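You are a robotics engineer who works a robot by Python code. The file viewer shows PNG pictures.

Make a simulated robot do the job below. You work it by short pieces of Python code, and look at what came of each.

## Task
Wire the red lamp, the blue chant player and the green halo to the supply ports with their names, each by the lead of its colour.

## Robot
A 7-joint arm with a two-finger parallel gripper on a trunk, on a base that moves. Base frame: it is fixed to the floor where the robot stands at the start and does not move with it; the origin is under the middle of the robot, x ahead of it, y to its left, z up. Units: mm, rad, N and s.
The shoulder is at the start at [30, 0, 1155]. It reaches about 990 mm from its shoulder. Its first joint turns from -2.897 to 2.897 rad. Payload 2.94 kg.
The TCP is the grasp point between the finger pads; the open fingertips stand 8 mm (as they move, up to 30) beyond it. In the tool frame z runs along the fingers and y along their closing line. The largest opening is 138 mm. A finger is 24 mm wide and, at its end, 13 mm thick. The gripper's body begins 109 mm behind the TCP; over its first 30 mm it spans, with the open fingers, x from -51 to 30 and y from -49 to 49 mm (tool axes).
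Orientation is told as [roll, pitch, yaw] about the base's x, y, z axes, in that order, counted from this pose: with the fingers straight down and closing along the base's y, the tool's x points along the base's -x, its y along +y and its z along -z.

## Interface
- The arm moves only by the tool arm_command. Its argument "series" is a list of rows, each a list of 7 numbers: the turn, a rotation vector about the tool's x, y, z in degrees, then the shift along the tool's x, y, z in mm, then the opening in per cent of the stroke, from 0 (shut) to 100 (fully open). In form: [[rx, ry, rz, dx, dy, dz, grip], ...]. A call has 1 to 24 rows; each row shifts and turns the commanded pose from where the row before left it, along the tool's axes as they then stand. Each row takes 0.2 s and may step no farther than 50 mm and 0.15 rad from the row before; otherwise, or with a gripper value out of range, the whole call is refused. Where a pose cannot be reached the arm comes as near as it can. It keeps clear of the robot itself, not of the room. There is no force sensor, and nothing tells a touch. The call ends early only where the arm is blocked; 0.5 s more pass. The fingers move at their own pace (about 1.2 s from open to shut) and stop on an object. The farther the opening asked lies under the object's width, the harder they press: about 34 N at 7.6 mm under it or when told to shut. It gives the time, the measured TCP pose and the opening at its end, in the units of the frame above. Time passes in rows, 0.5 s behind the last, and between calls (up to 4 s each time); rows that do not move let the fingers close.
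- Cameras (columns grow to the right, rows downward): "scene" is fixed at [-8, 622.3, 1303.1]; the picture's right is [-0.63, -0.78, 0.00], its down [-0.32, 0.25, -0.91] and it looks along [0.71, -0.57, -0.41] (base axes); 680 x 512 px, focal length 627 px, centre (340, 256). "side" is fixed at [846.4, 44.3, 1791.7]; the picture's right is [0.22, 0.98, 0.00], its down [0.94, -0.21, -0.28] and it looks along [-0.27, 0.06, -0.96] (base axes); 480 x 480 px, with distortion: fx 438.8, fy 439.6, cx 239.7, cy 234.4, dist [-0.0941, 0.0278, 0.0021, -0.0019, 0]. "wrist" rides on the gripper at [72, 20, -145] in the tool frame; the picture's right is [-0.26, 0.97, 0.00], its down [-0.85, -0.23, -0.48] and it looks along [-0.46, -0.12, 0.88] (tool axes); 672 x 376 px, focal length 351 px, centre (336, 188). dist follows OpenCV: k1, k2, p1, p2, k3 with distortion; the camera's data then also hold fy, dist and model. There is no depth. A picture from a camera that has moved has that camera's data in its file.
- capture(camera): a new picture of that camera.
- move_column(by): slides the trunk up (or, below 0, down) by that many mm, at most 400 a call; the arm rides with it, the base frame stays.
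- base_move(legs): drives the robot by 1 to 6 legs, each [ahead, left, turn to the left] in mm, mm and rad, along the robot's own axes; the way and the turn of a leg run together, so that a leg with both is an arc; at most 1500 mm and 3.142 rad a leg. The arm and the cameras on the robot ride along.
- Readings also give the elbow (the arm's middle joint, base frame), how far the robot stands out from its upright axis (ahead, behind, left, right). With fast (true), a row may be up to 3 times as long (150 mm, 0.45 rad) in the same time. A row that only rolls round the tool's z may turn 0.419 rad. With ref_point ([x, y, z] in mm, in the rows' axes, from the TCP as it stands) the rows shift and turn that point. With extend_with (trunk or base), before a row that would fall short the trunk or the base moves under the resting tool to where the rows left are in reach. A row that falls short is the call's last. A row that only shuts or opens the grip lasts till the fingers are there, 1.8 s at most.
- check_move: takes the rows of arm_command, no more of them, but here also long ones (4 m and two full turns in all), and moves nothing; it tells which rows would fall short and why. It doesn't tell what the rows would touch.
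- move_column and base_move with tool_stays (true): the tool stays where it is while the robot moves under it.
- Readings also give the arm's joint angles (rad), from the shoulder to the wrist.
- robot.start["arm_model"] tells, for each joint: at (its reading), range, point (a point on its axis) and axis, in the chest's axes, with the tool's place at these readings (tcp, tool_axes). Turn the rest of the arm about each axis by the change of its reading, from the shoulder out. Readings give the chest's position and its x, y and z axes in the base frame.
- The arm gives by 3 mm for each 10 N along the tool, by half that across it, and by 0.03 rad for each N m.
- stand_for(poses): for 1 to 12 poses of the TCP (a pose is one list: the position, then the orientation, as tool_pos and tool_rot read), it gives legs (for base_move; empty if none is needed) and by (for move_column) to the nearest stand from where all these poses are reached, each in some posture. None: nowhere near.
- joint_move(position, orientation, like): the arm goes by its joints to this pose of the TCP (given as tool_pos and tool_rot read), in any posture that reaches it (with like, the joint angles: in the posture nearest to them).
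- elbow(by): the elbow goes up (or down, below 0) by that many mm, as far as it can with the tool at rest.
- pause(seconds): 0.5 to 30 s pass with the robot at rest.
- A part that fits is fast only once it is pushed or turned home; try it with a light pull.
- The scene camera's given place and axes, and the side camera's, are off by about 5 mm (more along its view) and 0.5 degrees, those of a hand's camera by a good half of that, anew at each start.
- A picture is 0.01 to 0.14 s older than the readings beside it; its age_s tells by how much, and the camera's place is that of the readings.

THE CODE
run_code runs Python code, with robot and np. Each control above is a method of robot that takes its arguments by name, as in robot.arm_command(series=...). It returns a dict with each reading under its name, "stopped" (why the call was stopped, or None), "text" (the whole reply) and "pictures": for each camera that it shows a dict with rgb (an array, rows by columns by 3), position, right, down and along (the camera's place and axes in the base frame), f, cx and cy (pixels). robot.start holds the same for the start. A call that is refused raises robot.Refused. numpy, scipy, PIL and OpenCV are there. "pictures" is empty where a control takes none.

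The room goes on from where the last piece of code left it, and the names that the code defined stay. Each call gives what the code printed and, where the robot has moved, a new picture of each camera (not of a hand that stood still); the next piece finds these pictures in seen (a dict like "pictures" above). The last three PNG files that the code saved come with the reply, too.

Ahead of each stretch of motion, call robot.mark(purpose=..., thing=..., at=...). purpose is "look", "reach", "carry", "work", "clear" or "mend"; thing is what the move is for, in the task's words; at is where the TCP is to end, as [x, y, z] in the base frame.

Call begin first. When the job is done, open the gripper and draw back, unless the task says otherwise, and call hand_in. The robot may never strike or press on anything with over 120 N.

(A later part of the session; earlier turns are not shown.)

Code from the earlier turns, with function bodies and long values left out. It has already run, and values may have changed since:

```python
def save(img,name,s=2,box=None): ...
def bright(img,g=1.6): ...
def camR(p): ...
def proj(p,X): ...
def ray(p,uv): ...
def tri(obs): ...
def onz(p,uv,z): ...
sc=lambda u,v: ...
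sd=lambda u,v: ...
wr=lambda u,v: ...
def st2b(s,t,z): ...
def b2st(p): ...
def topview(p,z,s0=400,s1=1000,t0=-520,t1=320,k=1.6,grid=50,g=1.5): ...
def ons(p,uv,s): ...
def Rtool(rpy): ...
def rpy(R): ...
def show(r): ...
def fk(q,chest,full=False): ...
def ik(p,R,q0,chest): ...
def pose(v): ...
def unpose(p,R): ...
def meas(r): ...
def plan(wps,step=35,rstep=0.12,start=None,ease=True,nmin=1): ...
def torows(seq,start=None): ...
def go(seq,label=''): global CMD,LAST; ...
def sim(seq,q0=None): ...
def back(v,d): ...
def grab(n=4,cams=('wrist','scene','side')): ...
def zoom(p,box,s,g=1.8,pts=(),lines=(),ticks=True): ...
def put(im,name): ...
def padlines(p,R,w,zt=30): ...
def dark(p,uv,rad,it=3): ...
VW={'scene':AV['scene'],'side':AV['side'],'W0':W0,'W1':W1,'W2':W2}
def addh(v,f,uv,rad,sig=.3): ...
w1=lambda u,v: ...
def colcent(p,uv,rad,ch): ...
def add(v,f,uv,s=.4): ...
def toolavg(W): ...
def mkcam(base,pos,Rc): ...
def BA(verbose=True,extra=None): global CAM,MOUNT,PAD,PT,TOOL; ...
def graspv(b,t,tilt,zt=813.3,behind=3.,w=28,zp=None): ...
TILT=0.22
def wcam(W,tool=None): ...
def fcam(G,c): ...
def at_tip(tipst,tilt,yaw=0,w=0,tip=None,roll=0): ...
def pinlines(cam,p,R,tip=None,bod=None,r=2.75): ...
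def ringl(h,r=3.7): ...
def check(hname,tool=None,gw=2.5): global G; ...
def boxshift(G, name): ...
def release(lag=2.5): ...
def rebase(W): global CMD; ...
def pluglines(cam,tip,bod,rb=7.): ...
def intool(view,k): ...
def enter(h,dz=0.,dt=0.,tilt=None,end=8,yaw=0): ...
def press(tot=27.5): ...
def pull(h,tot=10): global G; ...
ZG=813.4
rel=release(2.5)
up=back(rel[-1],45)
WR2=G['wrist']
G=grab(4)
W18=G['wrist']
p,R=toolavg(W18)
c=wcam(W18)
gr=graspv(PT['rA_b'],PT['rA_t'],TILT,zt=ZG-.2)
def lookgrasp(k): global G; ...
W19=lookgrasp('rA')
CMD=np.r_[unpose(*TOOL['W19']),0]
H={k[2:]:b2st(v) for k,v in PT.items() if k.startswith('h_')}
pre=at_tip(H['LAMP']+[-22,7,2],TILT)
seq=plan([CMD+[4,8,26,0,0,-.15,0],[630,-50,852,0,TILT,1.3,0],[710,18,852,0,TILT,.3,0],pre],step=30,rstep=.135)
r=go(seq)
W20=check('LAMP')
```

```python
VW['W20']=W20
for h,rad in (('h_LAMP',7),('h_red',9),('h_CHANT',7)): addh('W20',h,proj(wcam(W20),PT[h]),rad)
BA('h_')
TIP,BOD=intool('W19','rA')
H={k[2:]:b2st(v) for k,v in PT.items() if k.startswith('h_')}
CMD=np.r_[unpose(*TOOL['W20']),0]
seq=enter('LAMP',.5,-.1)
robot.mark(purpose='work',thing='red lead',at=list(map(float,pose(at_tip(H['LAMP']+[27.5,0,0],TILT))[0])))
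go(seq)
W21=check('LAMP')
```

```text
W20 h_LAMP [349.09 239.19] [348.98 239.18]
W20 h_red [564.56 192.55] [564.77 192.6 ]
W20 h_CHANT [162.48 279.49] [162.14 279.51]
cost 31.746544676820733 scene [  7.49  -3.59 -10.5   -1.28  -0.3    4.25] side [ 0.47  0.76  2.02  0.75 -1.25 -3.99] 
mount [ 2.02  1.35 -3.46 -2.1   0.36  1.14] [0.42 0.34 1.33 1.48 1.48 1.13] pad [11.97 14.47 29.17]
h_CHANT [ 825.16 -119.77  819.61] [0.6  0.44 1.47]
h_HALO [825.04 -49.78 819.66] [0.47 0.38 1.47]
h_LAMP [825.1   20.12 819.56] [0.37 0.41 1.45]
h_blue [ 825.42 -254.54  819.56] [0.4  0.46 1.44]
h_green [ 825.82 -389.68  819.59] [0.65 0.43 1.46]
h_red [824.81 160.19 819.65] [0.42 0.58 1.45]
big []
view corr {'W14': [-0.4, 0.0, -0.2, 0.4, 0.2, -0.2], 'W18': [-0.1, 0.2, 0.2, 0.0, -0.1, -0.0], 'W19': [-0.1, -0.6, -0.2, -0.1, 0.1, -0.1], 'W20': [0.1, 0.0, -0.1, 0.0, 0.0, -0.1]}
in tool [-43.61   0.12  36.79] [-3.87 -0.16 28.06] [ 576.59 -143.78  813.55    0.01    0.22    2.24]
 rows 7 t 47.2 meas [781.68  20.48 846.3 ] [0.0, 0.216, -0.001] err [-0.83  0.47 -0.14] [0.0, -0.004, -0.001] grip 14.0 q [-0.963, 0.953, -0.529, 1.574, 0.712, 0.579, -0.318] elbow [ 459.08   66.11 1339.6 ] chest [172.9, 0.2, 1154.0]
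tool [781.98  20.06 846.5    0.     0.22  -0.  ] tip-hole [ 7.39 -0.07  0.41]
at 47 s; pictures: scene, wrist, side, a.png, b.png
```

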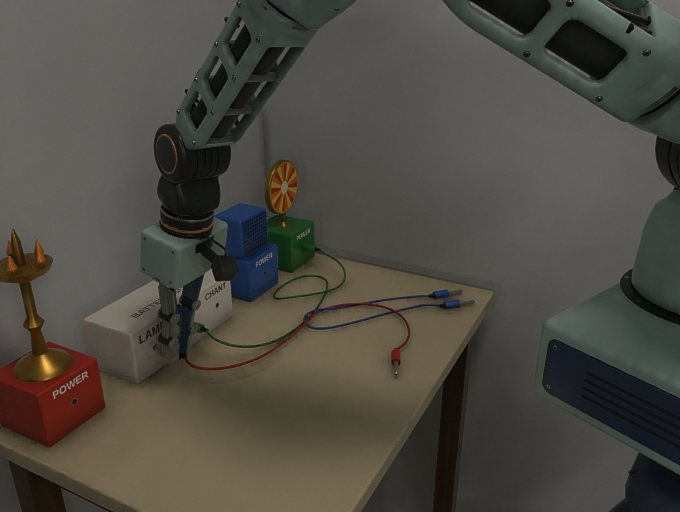

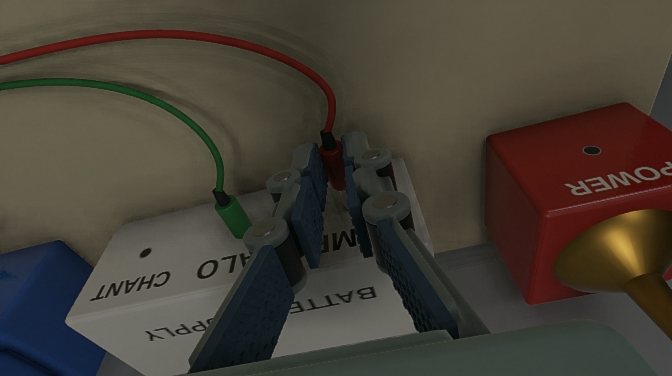

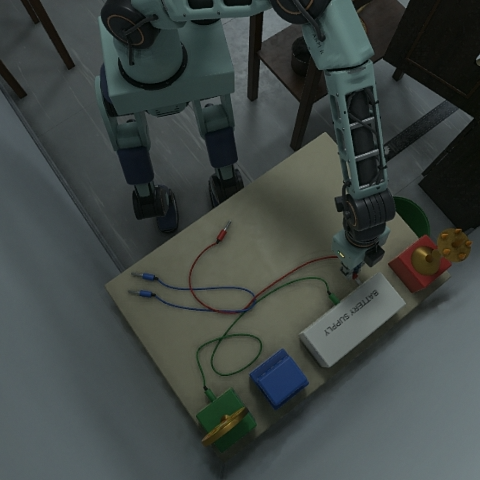

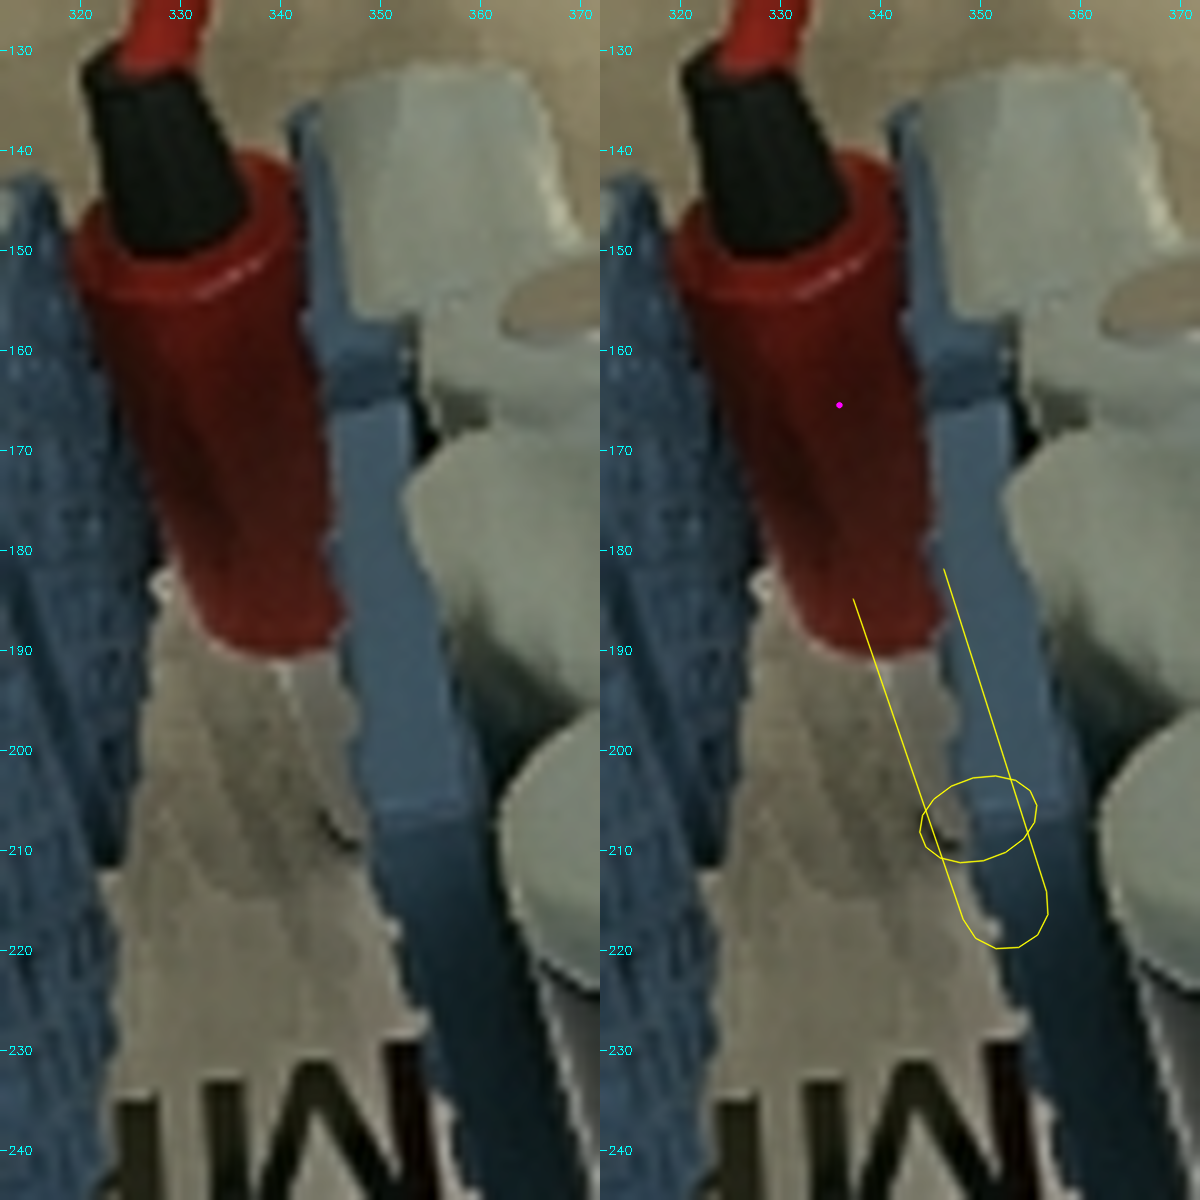

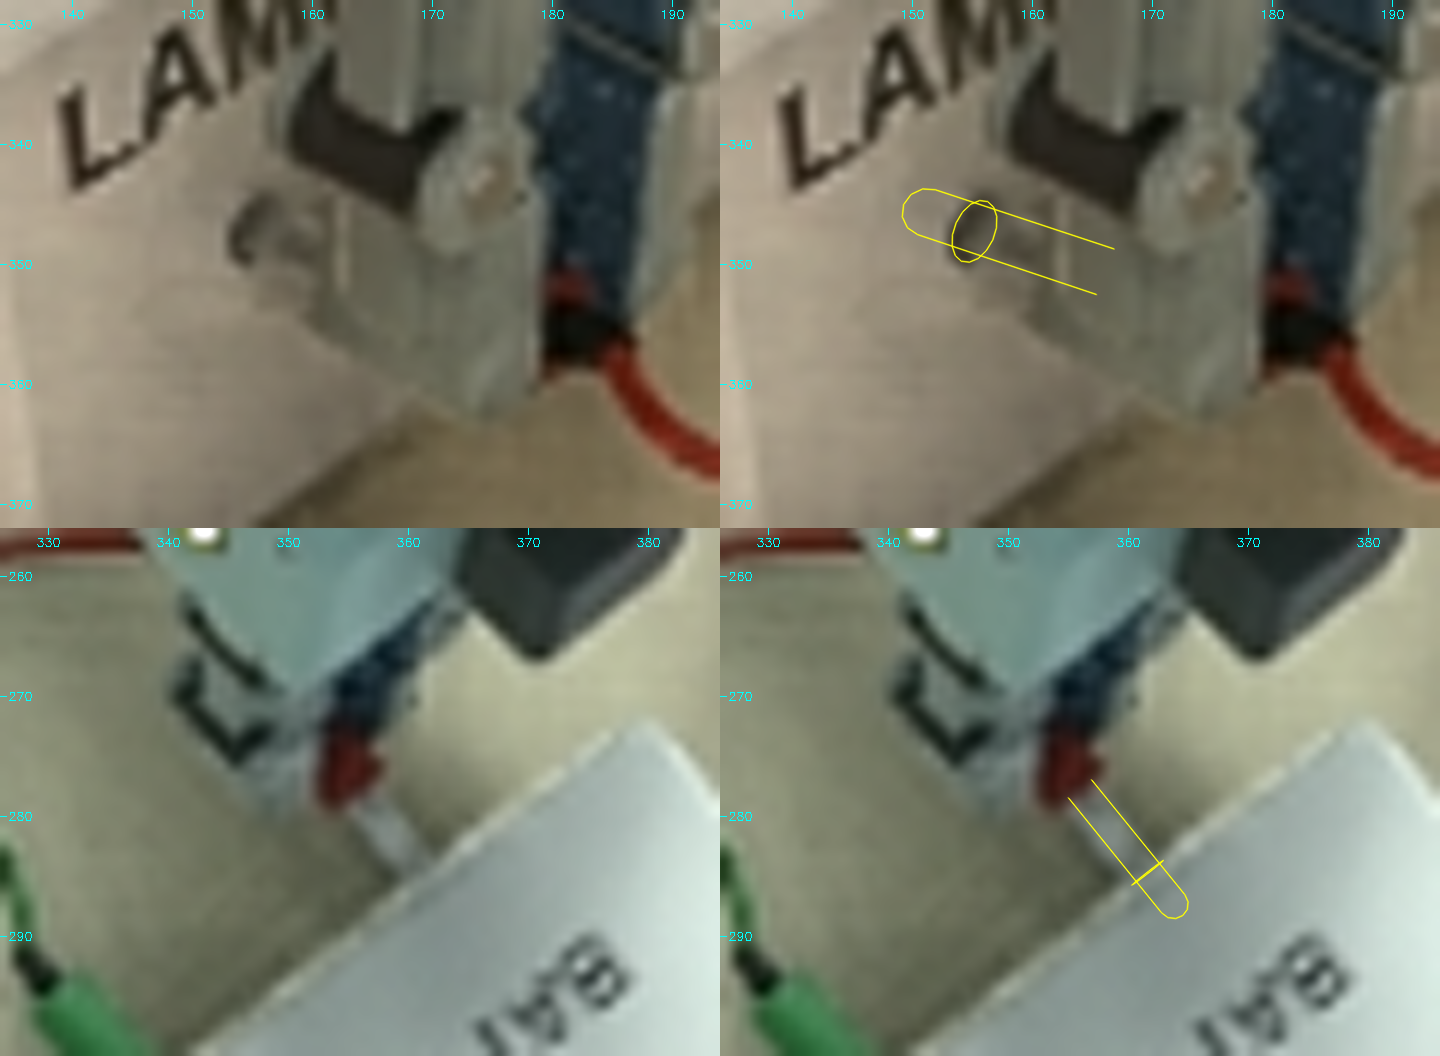

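```python
def home_and_pull(h,refs,tot=27.8):
    global G
    press(tot)
    Wa=check(h); p,R=toolavg(Wa); d=(b2st(p+R@TIP)-H[h])[0]; lag=CMD[0]-unpose(p,R)[0]; print('depth',d,'lag',lag)
    if d>26.8 and lag>5.5:
        Wb=pull(h,lag+2.8)
        for W in (Wa,Wb): print([dark(W,proj(wcam(W),PT['h_'+k]),9) for k in refs])
home_and_pull('LAMP',['red','CHANT'])
put(topview(fcam(G,'side'),783,450,900,-470,230,2),'c.png')
```

```text
rows 7 t 48.7 meas [802.83  20.14 846.4 ] [-0.0, 0.199, 0.0] err [-7.48  0.13 -0.04] [-0.0, -0.021, 0.0] grip 14.0 q [-0.951, 1.012, -0.562, 1.461, 0.717, 0.667, -0.297] elbow [ 471.89   67.69 1320.  ] chest [171.5, -0.4, 1154.4]
tool [802.5   20.58 846.29   0.     0.2    0.  ] tip-hole [27.42  0.54 -0.7 ]
depth 27.423060313947076 lag 7.814476130585717
 rows 3 t 49.5 meas [802.33  20.25 846.  ] [-0.002, 0.217, 0.0] err [ 2.63  0.24 -0.44] [-0.002, -0.003, 0.0] grip 14.0 q [-0.958, 0.997, -0.557, 1.492, 0.723, 0.63, -0.305] elbow [ 469.41   69.98 1323.9 ] chest [173.8, 0.2, 1153.4]
tip-hole [27.16  0.43 -0.32]
[array([599.45, 121.55]), array([125.8 , 234.69])]
[array([599.89, 121.57]), array([126.27, 234.62])]
at 50 s; pictures: scene, wrist, side, a.png, b.png, c.png
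```

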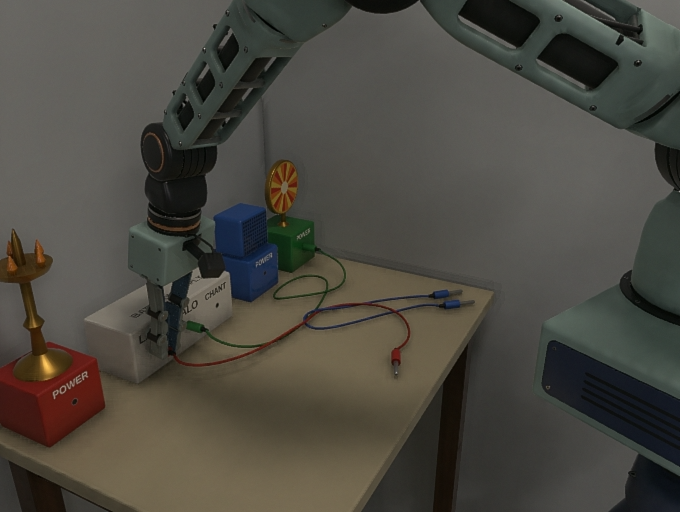

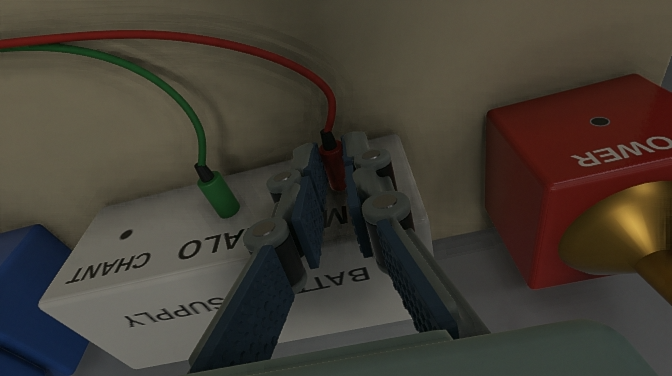

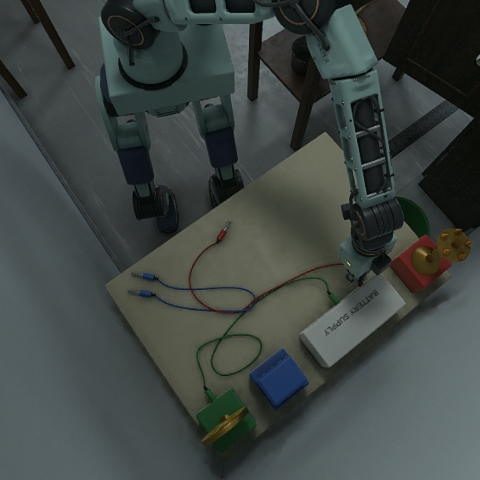

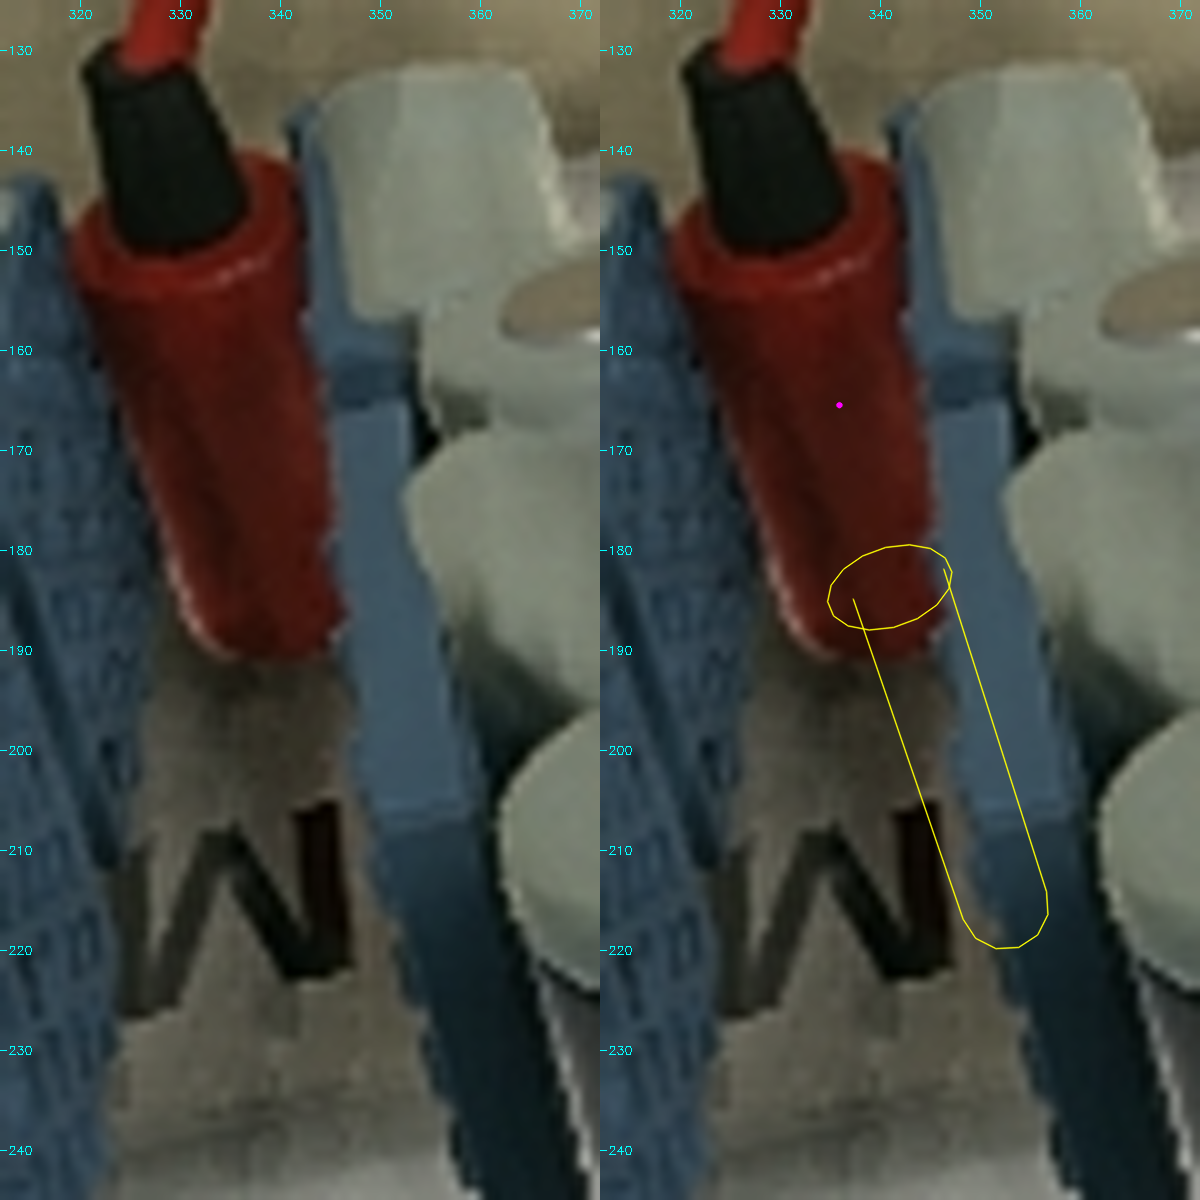

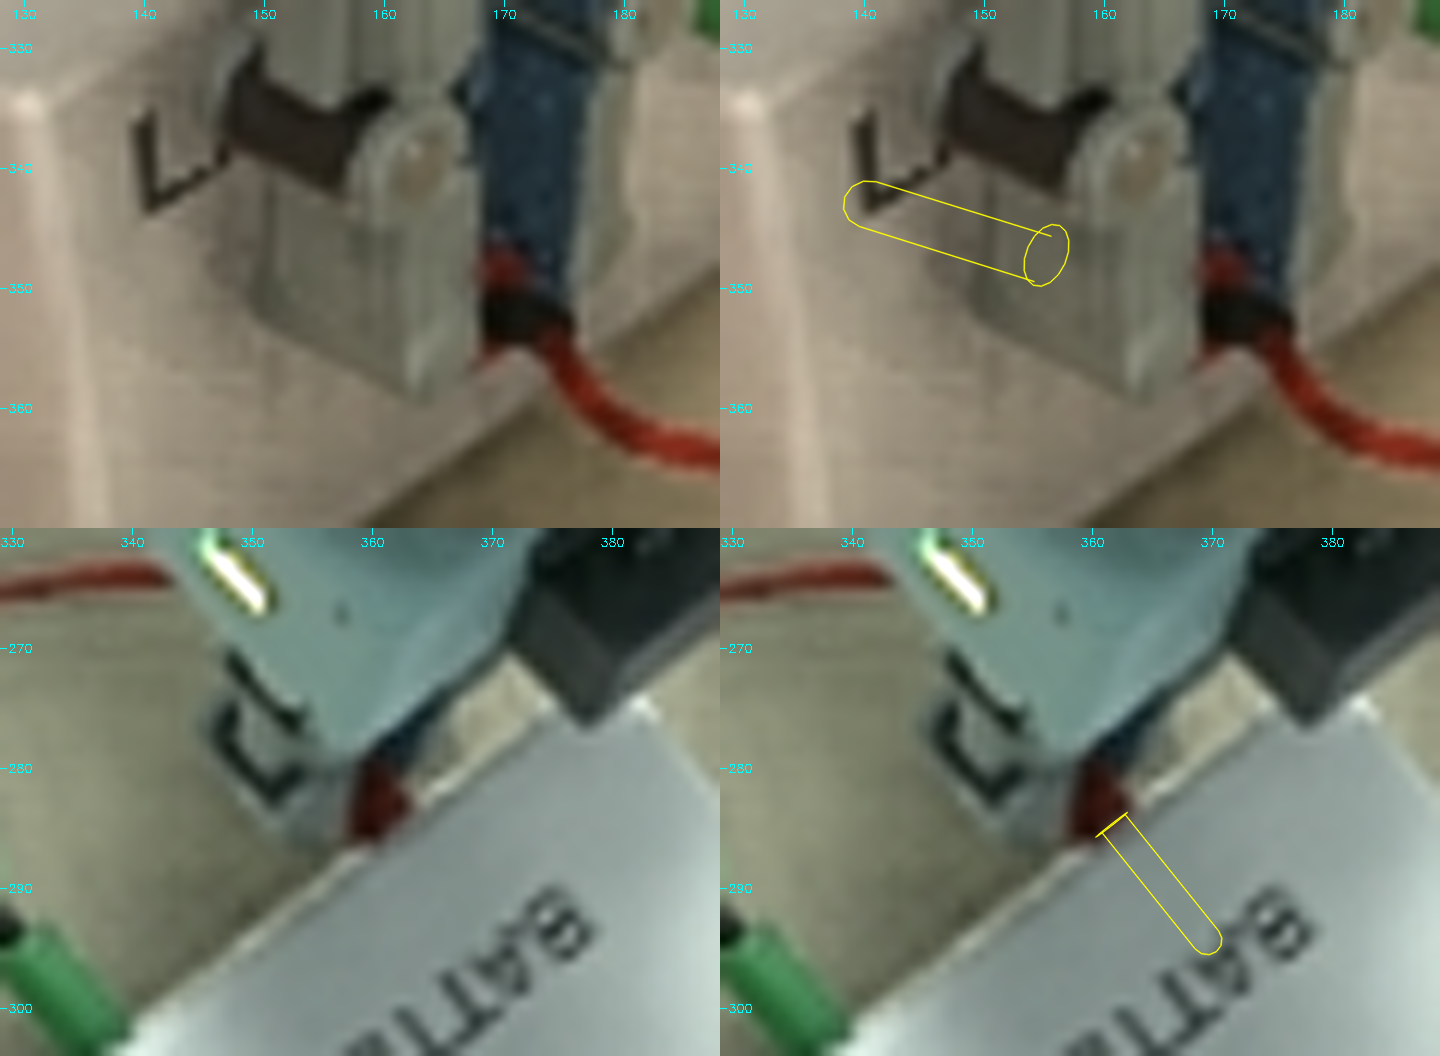

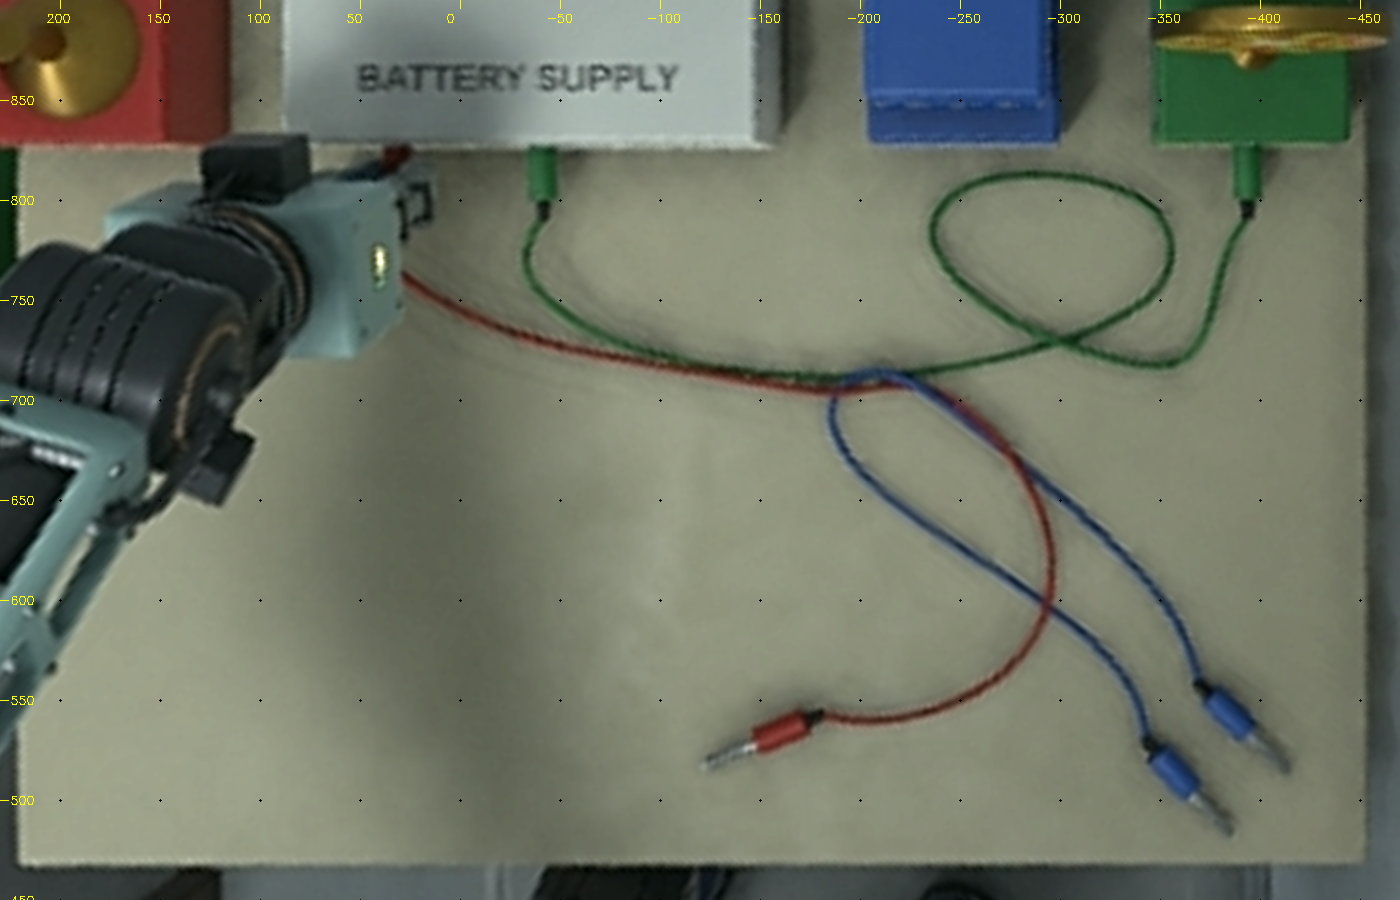

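```python
cs=fcam(G,'scene'); cd=fcam(G,'side')
put(np.hstack([zoom(cs,(0,220,70,310),8,2),zoom(cd,(410,215,480,305),8,1.6)]),'a.png')
put(np.hstack([zoom(cs,(375,335,420,385),12,2),zoom(cd,(200,210,245,260),12,1.6)]),'b.png')
for uv in [(1278,437),(1217,437),(1338,437),(1278,379),(1278,496),(1240,392),(1316,482),(1236,478),(1320,395)]:
    print(b2st(onz(cd,sd(*uv)[1],993)))
print(b2st(tri([(cs,sc(41,266)[1]),(cd,sd(1295,425)[1])])[0]))
```

```text
[871.66 161.79 993.  ]
[850.74 133.57 993.  ]
[892.45 189.83 993.  ]
[847.63 185.53 993.  ]
[895.63 138.26 993.  ]
[839.93 162.35 993.  ]
[903.06 161.32 993.  ]
[874.01 126.11 993.  ]
[868.91 198.72 993.  ]
[ 871.32  154.16 1034.05]
at 50 s; pictures: a.png, b.png
```

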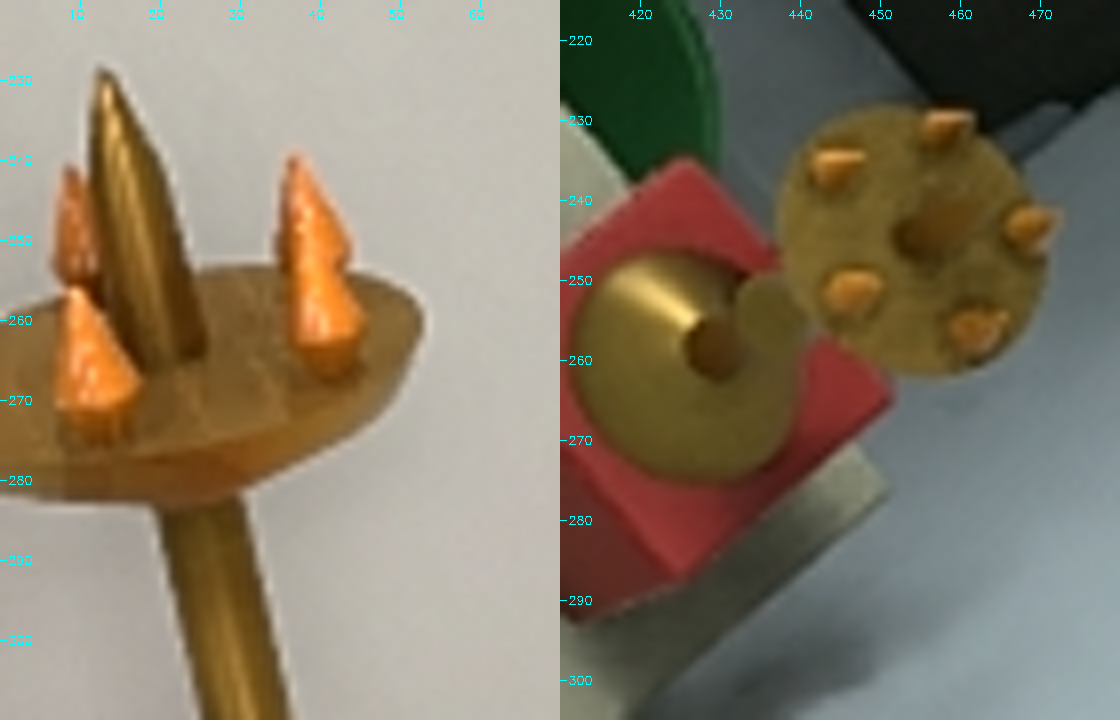

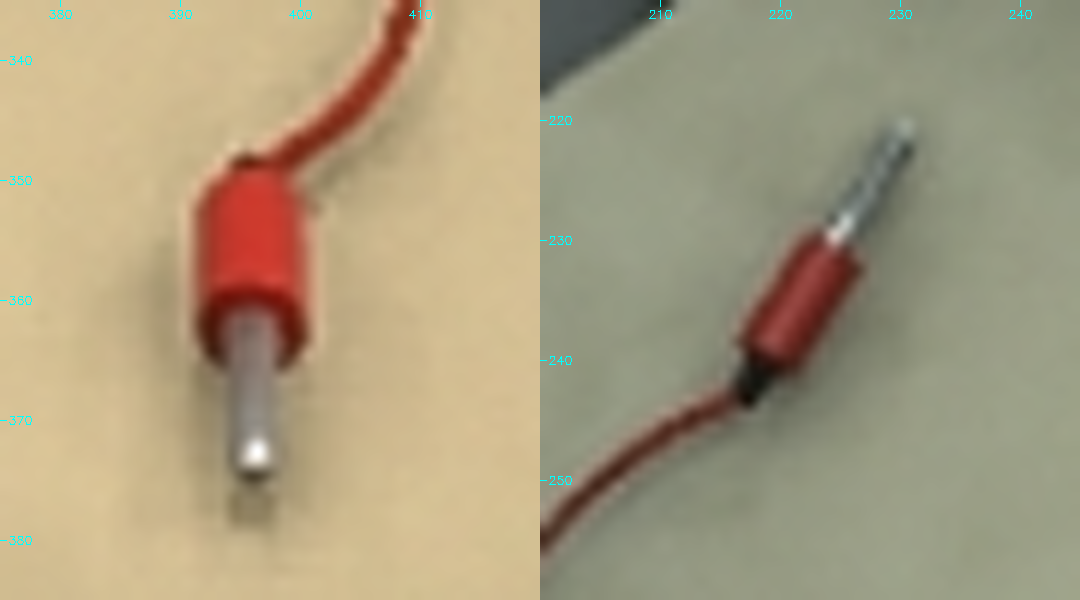

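```python
add('scene','r2_t',(396.1,372.8)); add('scene','r2_b',(395.8,357.6)); add('side','r2_t',(230.3,221.3),.5); add('side','r2_b',(221.6,235.3),.4)
BA(('r2',))
T2=0.28
def leave(thing,lag=2.5):
    global G
    rel=release(lag); up=back(rel[-1],45)
    robot.mark(purpose='clear',thing=thing,at=list(map(float,pose(up)[0])))
    go(rel+plan([up],start=rel[-1],step=25,ease=False))
    G=grab(4); rebase(G['wrist']); put(zoom(wcam(G['wrist']),(270,60,440,240),5,2.2),'b.png'); return G
GR3=leave('red lead')
gr=graspv(PT['r2_b'],PT['r2_t'],T2,zt=ZG+.2); pre=back(gr,26); print(gr)
seq=plan([[740,0,898,0,TILT,.3,28],[630,-95,888,0,.25,1.2,28],[548,-168,858,0,T2,gr[5]-.06,28],pre],step=40,rstep=.14); print(len(seq)); sim(seq)
print(robot.check_move(series=torows(seq))['text'])
robot.mark(purpose='reach',thing='red lead',at=list(map(float,pose(gr)[0])))
go(seq)
def lookhover(k):
    global G
    G=grab(4); W=G['wrist']; p,R=toolavg(W); print(unpose(p,R)); c=wcam(W); print('pred',proj(c,PT[k+'_t']),proj(c,PT[k+'_b']))
    put(np.hstack([zoom(c,(305,100,375,215),10,2),zoom(c,(305,100,375,215),10,2,lines=pluglines(c,PT[k+'_t'],PT[k+'_b']))]),'a.png'); return W
W22=lookhover('r2')
```

```text
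cost 31.881415499961548 scene [  7.41  -3.61 -10.42  -1.23  -0.25   4.23] side [ 0.43  0.83  1.93  0.83 -1.27 -4.05] 
mount [ 2.03  1.35 -3.47 -2.1   0.35  1.14] [0.42 0.34 1.33 1.48 1.48 1.13] pad [11.97 14.47 29.17]
r2_b [ 535.27 -161.13  786.96] [0.79 0.78 1.52]
r2_t [ 519.27 -124.05  788.07] [0.96 0.97 1.79]
big []
view corr {'W14': [-0.4, 0.0, -0.2, 0.4, 0.2, -0.2], 'W18': [-0.1, 0.2, 0.2, 0.0, -0.1, -0.0], 'W19': [-0.1, -0.6, -0.2, -0.1, 0.1, -0.1], 'W20': [0.1, 0.1, -0.1, 0.0, 0.0, -0.1]}
 rows 4 t 50.8 meas [792.69  19.69 890.4 ] [-0.001, 0.221, 0.001] err [ 0.31 -0.33  0.04] [-0.001, 0.001, 0.001] grip 27.5 q [-0.991, 0.899, -0.592, 1.543, 0.677, 0.674, -0.283] elbow [ 445.8    65.72 1357.3 ] chest [173.5, 0.0, 1153.4]
[ 539.49 -170.92  813.6     0.      0.28    1.98   28.  ]
16
q [ 0.01  0.69  0.02  2.06  0.31  0.62 -2.65] e 0.0 elbow [ 418.46 -185.92 1410.4 ] wrist [ 572.09 -246.55 1099.99]
every row is in reach
 rows 16 t 54.4 meas [ 541.74 -177.31  838.9 ] [0.001, 0.283, 1.976] err [-0.59  0.21  0.31] [0.001, 0.003, -0.002] grip 27.5 q [0.005, 0.689, 0.019, 2.059, 0.314, 0.625, -2.656] elbow [ 419.08 -185.01 1411.7 ] chest [173.4, 0.1, 1153.9]
[ 542.38 -176.6   838.6     0.      0.28    1.98]
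pred [350.53 190.53] [335.7  144.75]
at 54 s; pictures: scene, wrist, side, b.png, a.png
```

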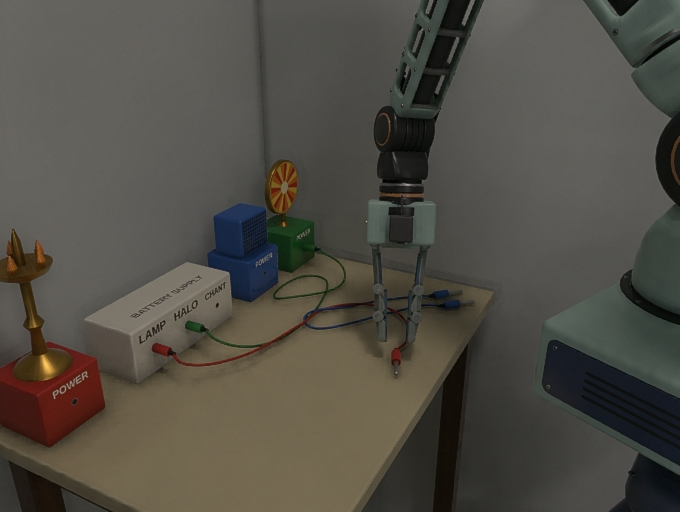

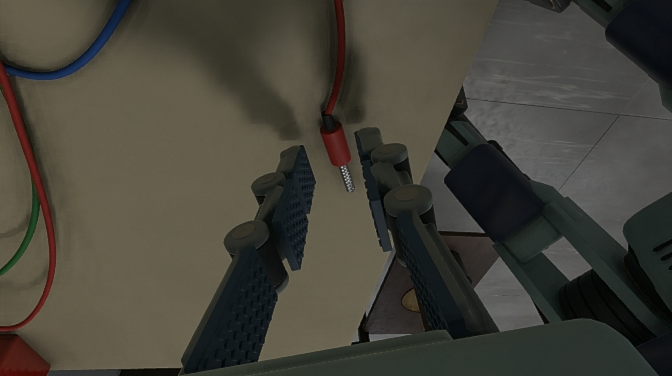

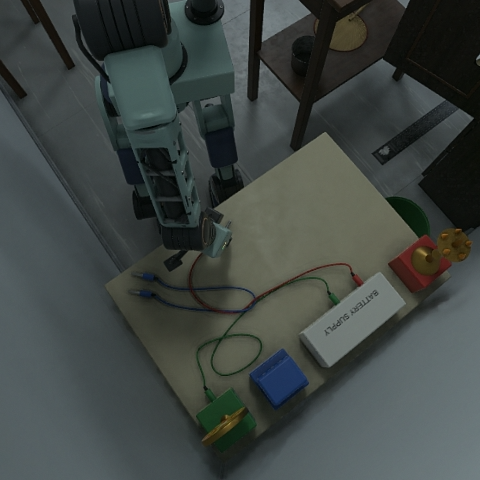

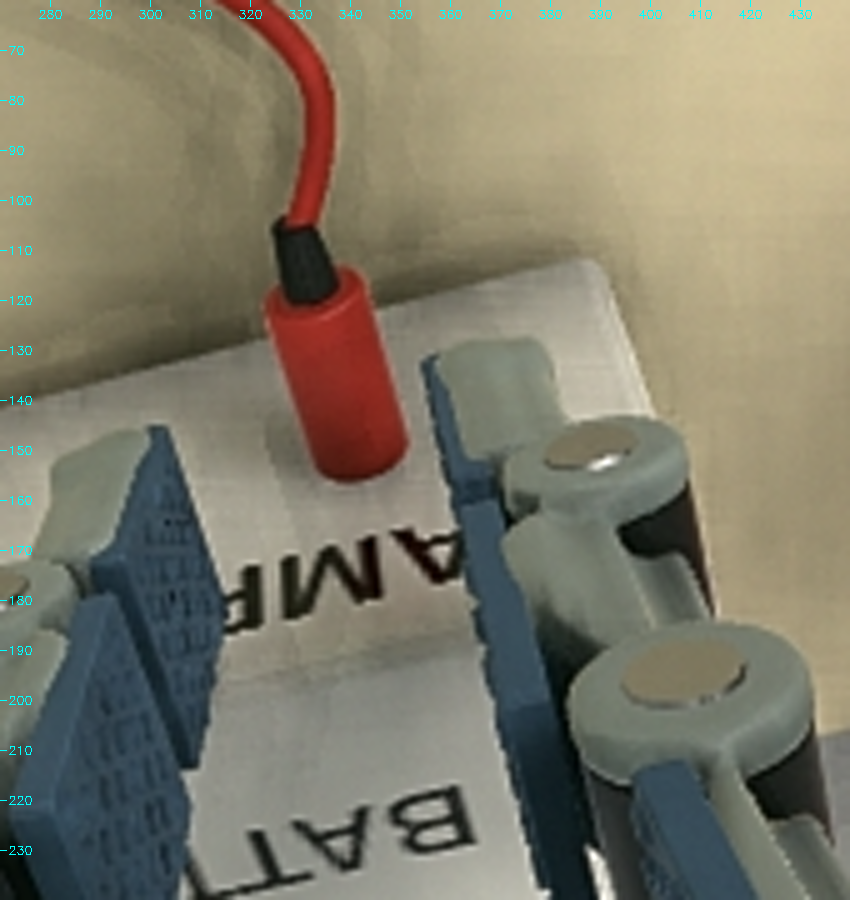

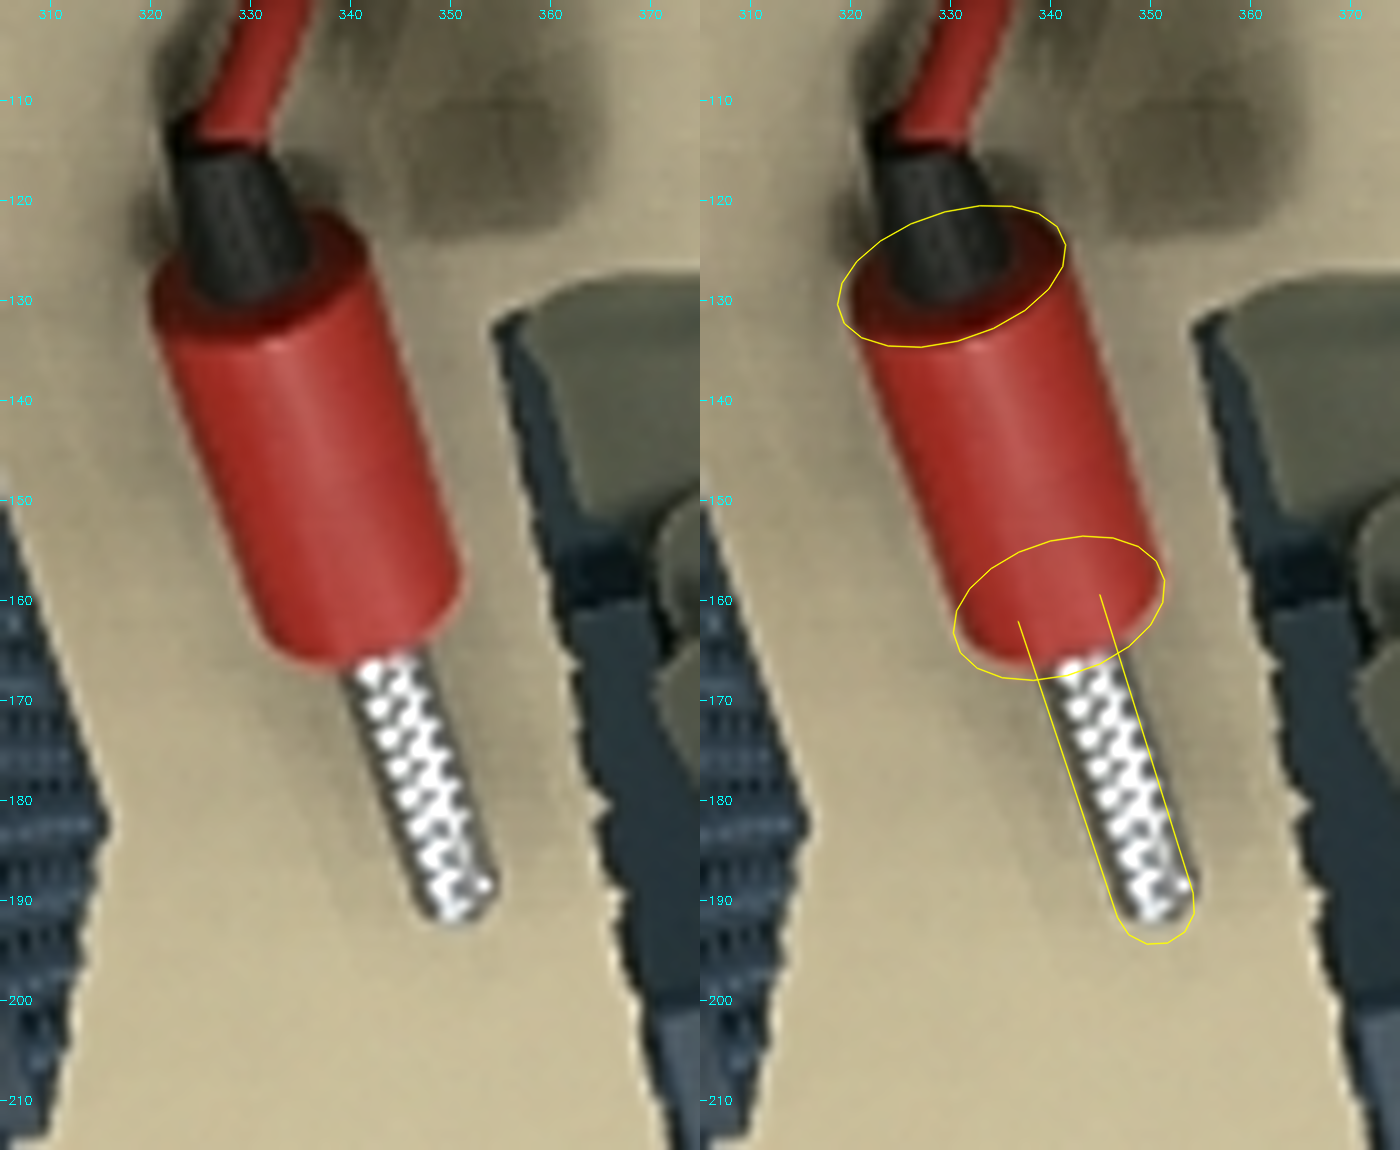

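```python
VW['W22']=W22
add('W22','r2_t',(350.6,188.7),.5); add('W22','r2_b',(336.0,144.1),.6)
BA(('r2',))
CMD=np.r_[unpose(*TOOL['W22']),28]
gr=graspv(PT['r2_b'],PT['r2_t'],T2,zt=ZG,behind=2.7); print(CMD,gr)
go(plan([gr],step=12))
W23=lookgrasp('r2')
```

```text
cost 32.2653121587778 scene [  7.13  -3.61 -10.43  -1.24  -0.13   4.14] side [ 0.38  0.73  2.01  1.   -1.25 -3.81] 
mount [ 2.05  1.34 -3.39 -2.09  0.34  1.18] [0.42 0.34 1.32 1.47 1.47 1.12] pad [11.97 14.47 29.29]
r2_b [ 535.21 -161.31  786.77] [0.55 0.56 1.47]
r2_t [ 519.4  -124.81  787.3 ] [0.59 0.59 1.51]
big []
view corr {'W18': [-0.1, 0.2, 0.2, 0.0, -0.1, -0.0], 'W19': [-0.1, -0.7, -0.2, -0.1, 0.1, -0.1], 'W20': [0.1, 0.1, -0.1, 0.0, 0.1, -0.1], 'W22': [0.0, 0.2, 0.1, 0.1, -0.1, 0.0]}
[ 542.45 -176.46  838.71    0.      0.28    1.98   28.  ] [ 539.33 -170.82  813.4     0.      0.28    1.98   28.  ]
 rows 4 t 55.7 meas [ 539.75 -172.39  815.3 ] [0.001, 0.278, 1.981] err [ 0.42 -1.57  1.9 ] [0.001, -0.002, 0.001] grip 27.5 q [0.007, 0.745, 0.035, 2.065, 0.318, 0.559, -2.663] elbow [ 431.5  -191.79 1394.2 ] chest [173.4, 0.0, 1153.9]
[ 540.28 -171.92  814.27    0.      0.28    1.98]
pred [352.17 210.89] [336.53 164.08]
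at 56 s; pictures: scene, wrist, side, a.png
```

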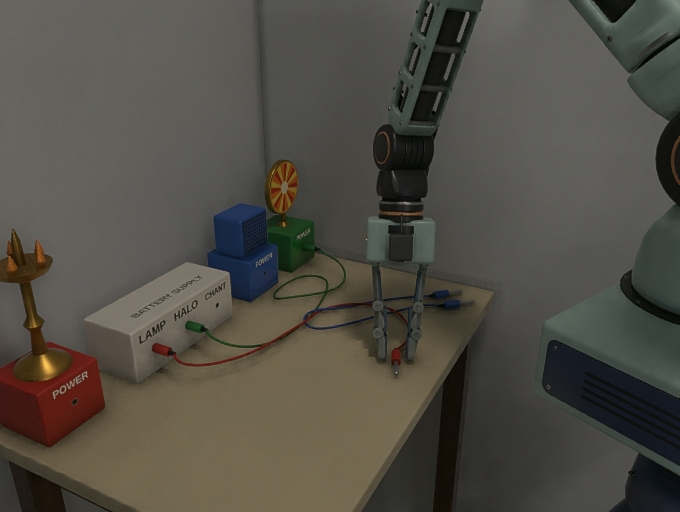

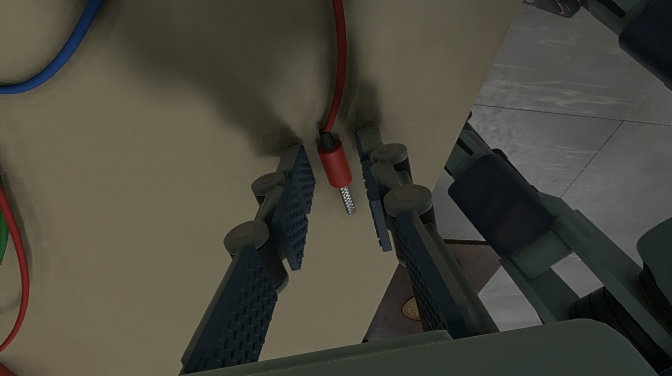

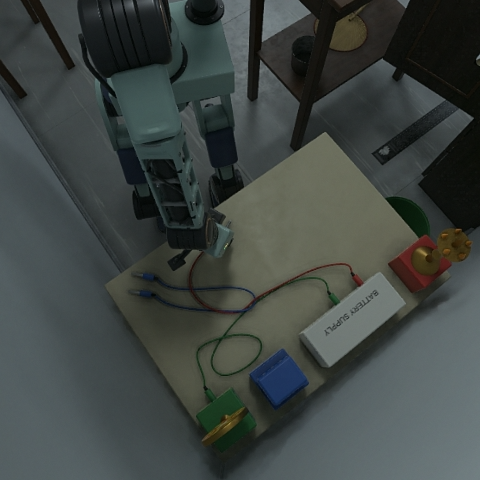

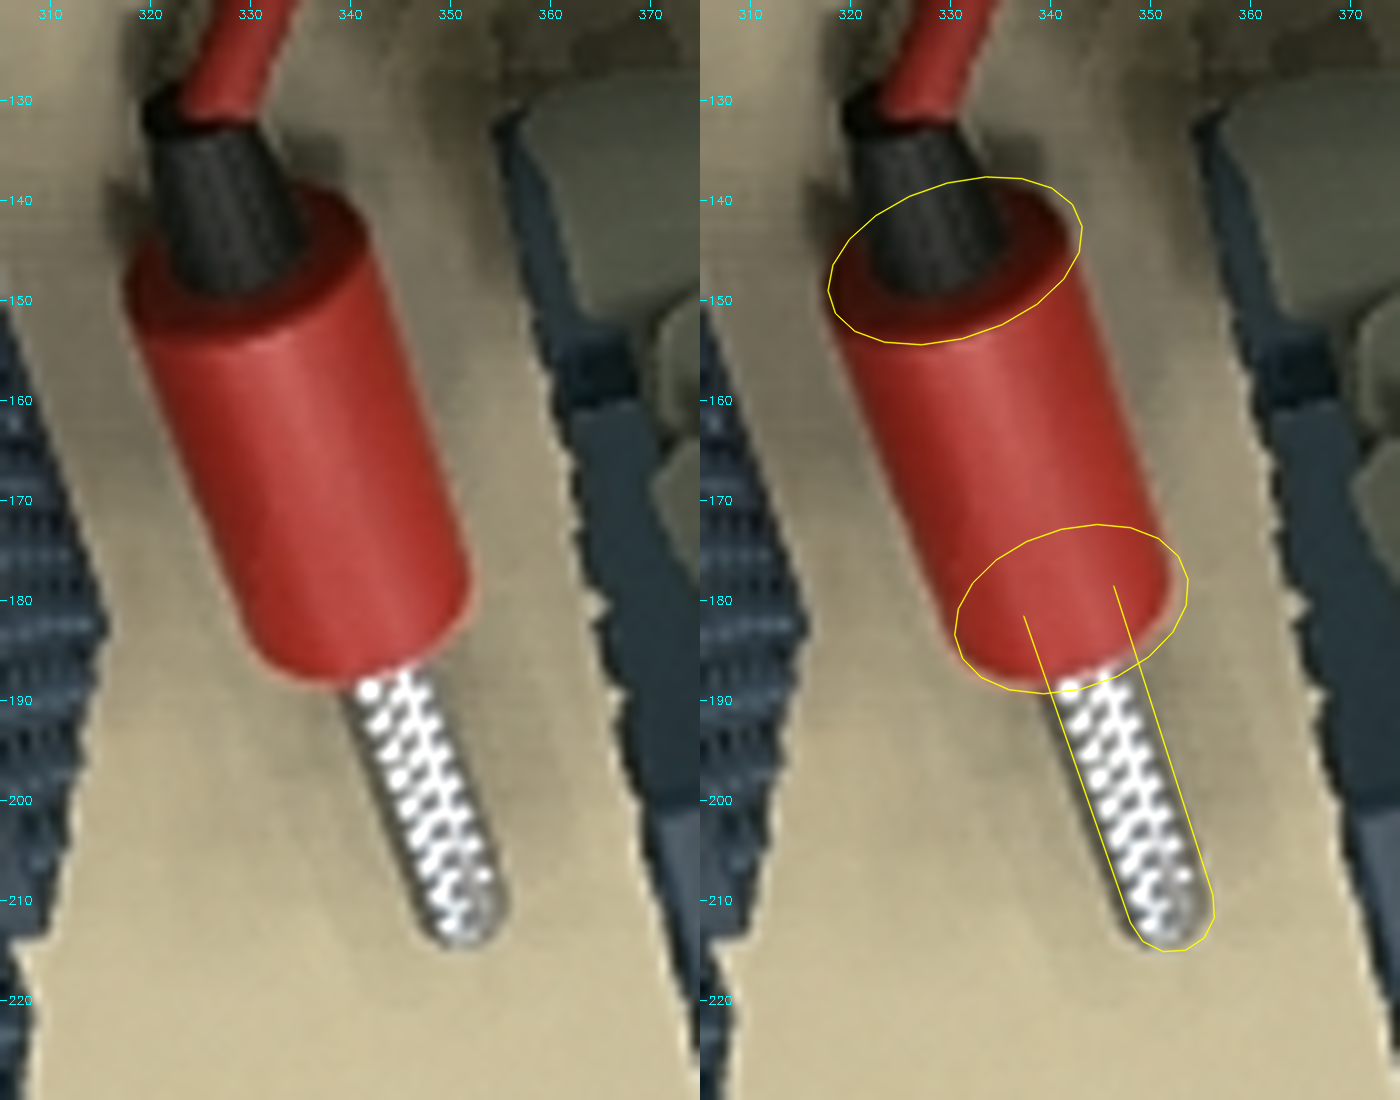

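```python
VW['W23']=W23
add('W23','r2_t',(351.5,210.5),.5); add('W23','r2_b',(335.4,163.7),.6)
BA(('h_r','r2'))
TIP,BOD=intool('W23','r2')
CMD=np.r_[unpose(*TOOL['W23']),28]
a=CMD+[0,0,-.7,0,0,0,0]; b=a.copy(); b[6]=0
r=go([a,b])
assert 12<r['grip_width']<16
Gc=grab(3,('wrist',)); Wc=Gc['wrist']; print(unpose(*toolavg(Wc)))
R=TOOL['W23'][1]; TIP=TIP+R.T@np.array([0,0,.5]); BOD=BOD+R.T@np.array([0,0,.5]); TIP[1]=BOD[1]=0
H={k[2:]:b2st(v) for k,v in PT.items() if k.startswith('h_')}
pre=at_tip(H['red']+[-22,7,2],T2); print(pre)
seq=plan([CMD+[5,14,26,0,0,-.12,0],[610,0,850,0,T2,1.25,0],[705,150,852,0,T2,.3,0],pre],step=30,rstep=.135); print(len(seq)); sim(seq)
print(robot.check_move(series=torows(seq))['text'])
robot.mark(purpose='carry',thing='red lead',at=list(map(float,pose(pre)[0])))
r=go(seq)
W24=check('red')
put(topview(fcam(G,'side'),783,450,900,-470,230,2),'c.png')
```

```text
cost 32.66132028153912 scene [  7.26  -3.65 -10.57  -1.28  -0.11   4.24] side [ 0.35  0.73  1.9   1.07 -1.27 -3.67] 
mount [ 2.04  1.35 -3.34 -2.11  0.32  1.26] [0.42 0.34 1.31 1.47 1.47 1.11] pad [11.97 14.47 29.32]
h_red [824.82 160.25 819.49] [0.42 0.57 1.42]
r2_b [ 535.43 -161.38  786.72] [0.48 0.48 1.46]
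r2_t [ 519.52 -124.88  787.2 ] [0.54 0.54 1.48]
big []
view corr {'W19': [-0.1, -0.7, -0.2, -0.1, 0.1, -0.1], 'W20': [0.1, 0.1, -0.1, 0.0, 0.1, -0.1], 'W22': [0.2, 0.2, 0.0, 0.1, -0.0, 0.0], 'W23': [-0.3, -0.1, 0.1, -0.1, -0.1, -0.0]}
in tool [-41.86  -0.07  40.17] [-3.44 -0.07 29.73] [ 539.99 -171.89  814.36    0.      0.28    1.98]
 rows 2 t 56.5 meas [ 538.86 -170.69  814.2 ] [0.003, 0.278, 1.981] err [-1.13  1.2   0.54] [0.001, 0.0, -0.0] grip 14.0 q [0.009, 0.747, 0.037, 2.066, 0.318, 0.555, -2.663] elbow [ 432.64 -191.19 1394.4 ] chest [173.4, 0.0, 1153.9]
[ 538.73 -170.67  814.09    0.      0.28    1.98]
[751.49 167.25 848.03   0.     0.28   0.     0.  ]
18
q [-1.36  1.03 -0.72  1.57  0.87  0.59 -0.12] e 0.0 elbow [ 392.25  166.85 1316.64] wrist [ 676.33  167.27 1109.43]
every row is in reach
 rows 18 t 60.6 meas [751.57 166.75 849.8 ] [0.0, 0.281, -0.002] err [ 0.08 -0.5   1.77] [0.0, 0.001, -0.002] grip 14.0 q [-1.358, 1.028, -0.71, 1.567, 0.862, 0.586, -0.112] elbow [ 393.1   166.53 1318.7 ] chest [173.1, -0.5, 1154.4]
tool [751.13 166.56 849.33   0.     0.28  -0.  ] tip-hole [-22.31   6.18   3.4 ]
at 61 s; pictures: scene, wrist, side, a.png, b.png, c.png
```

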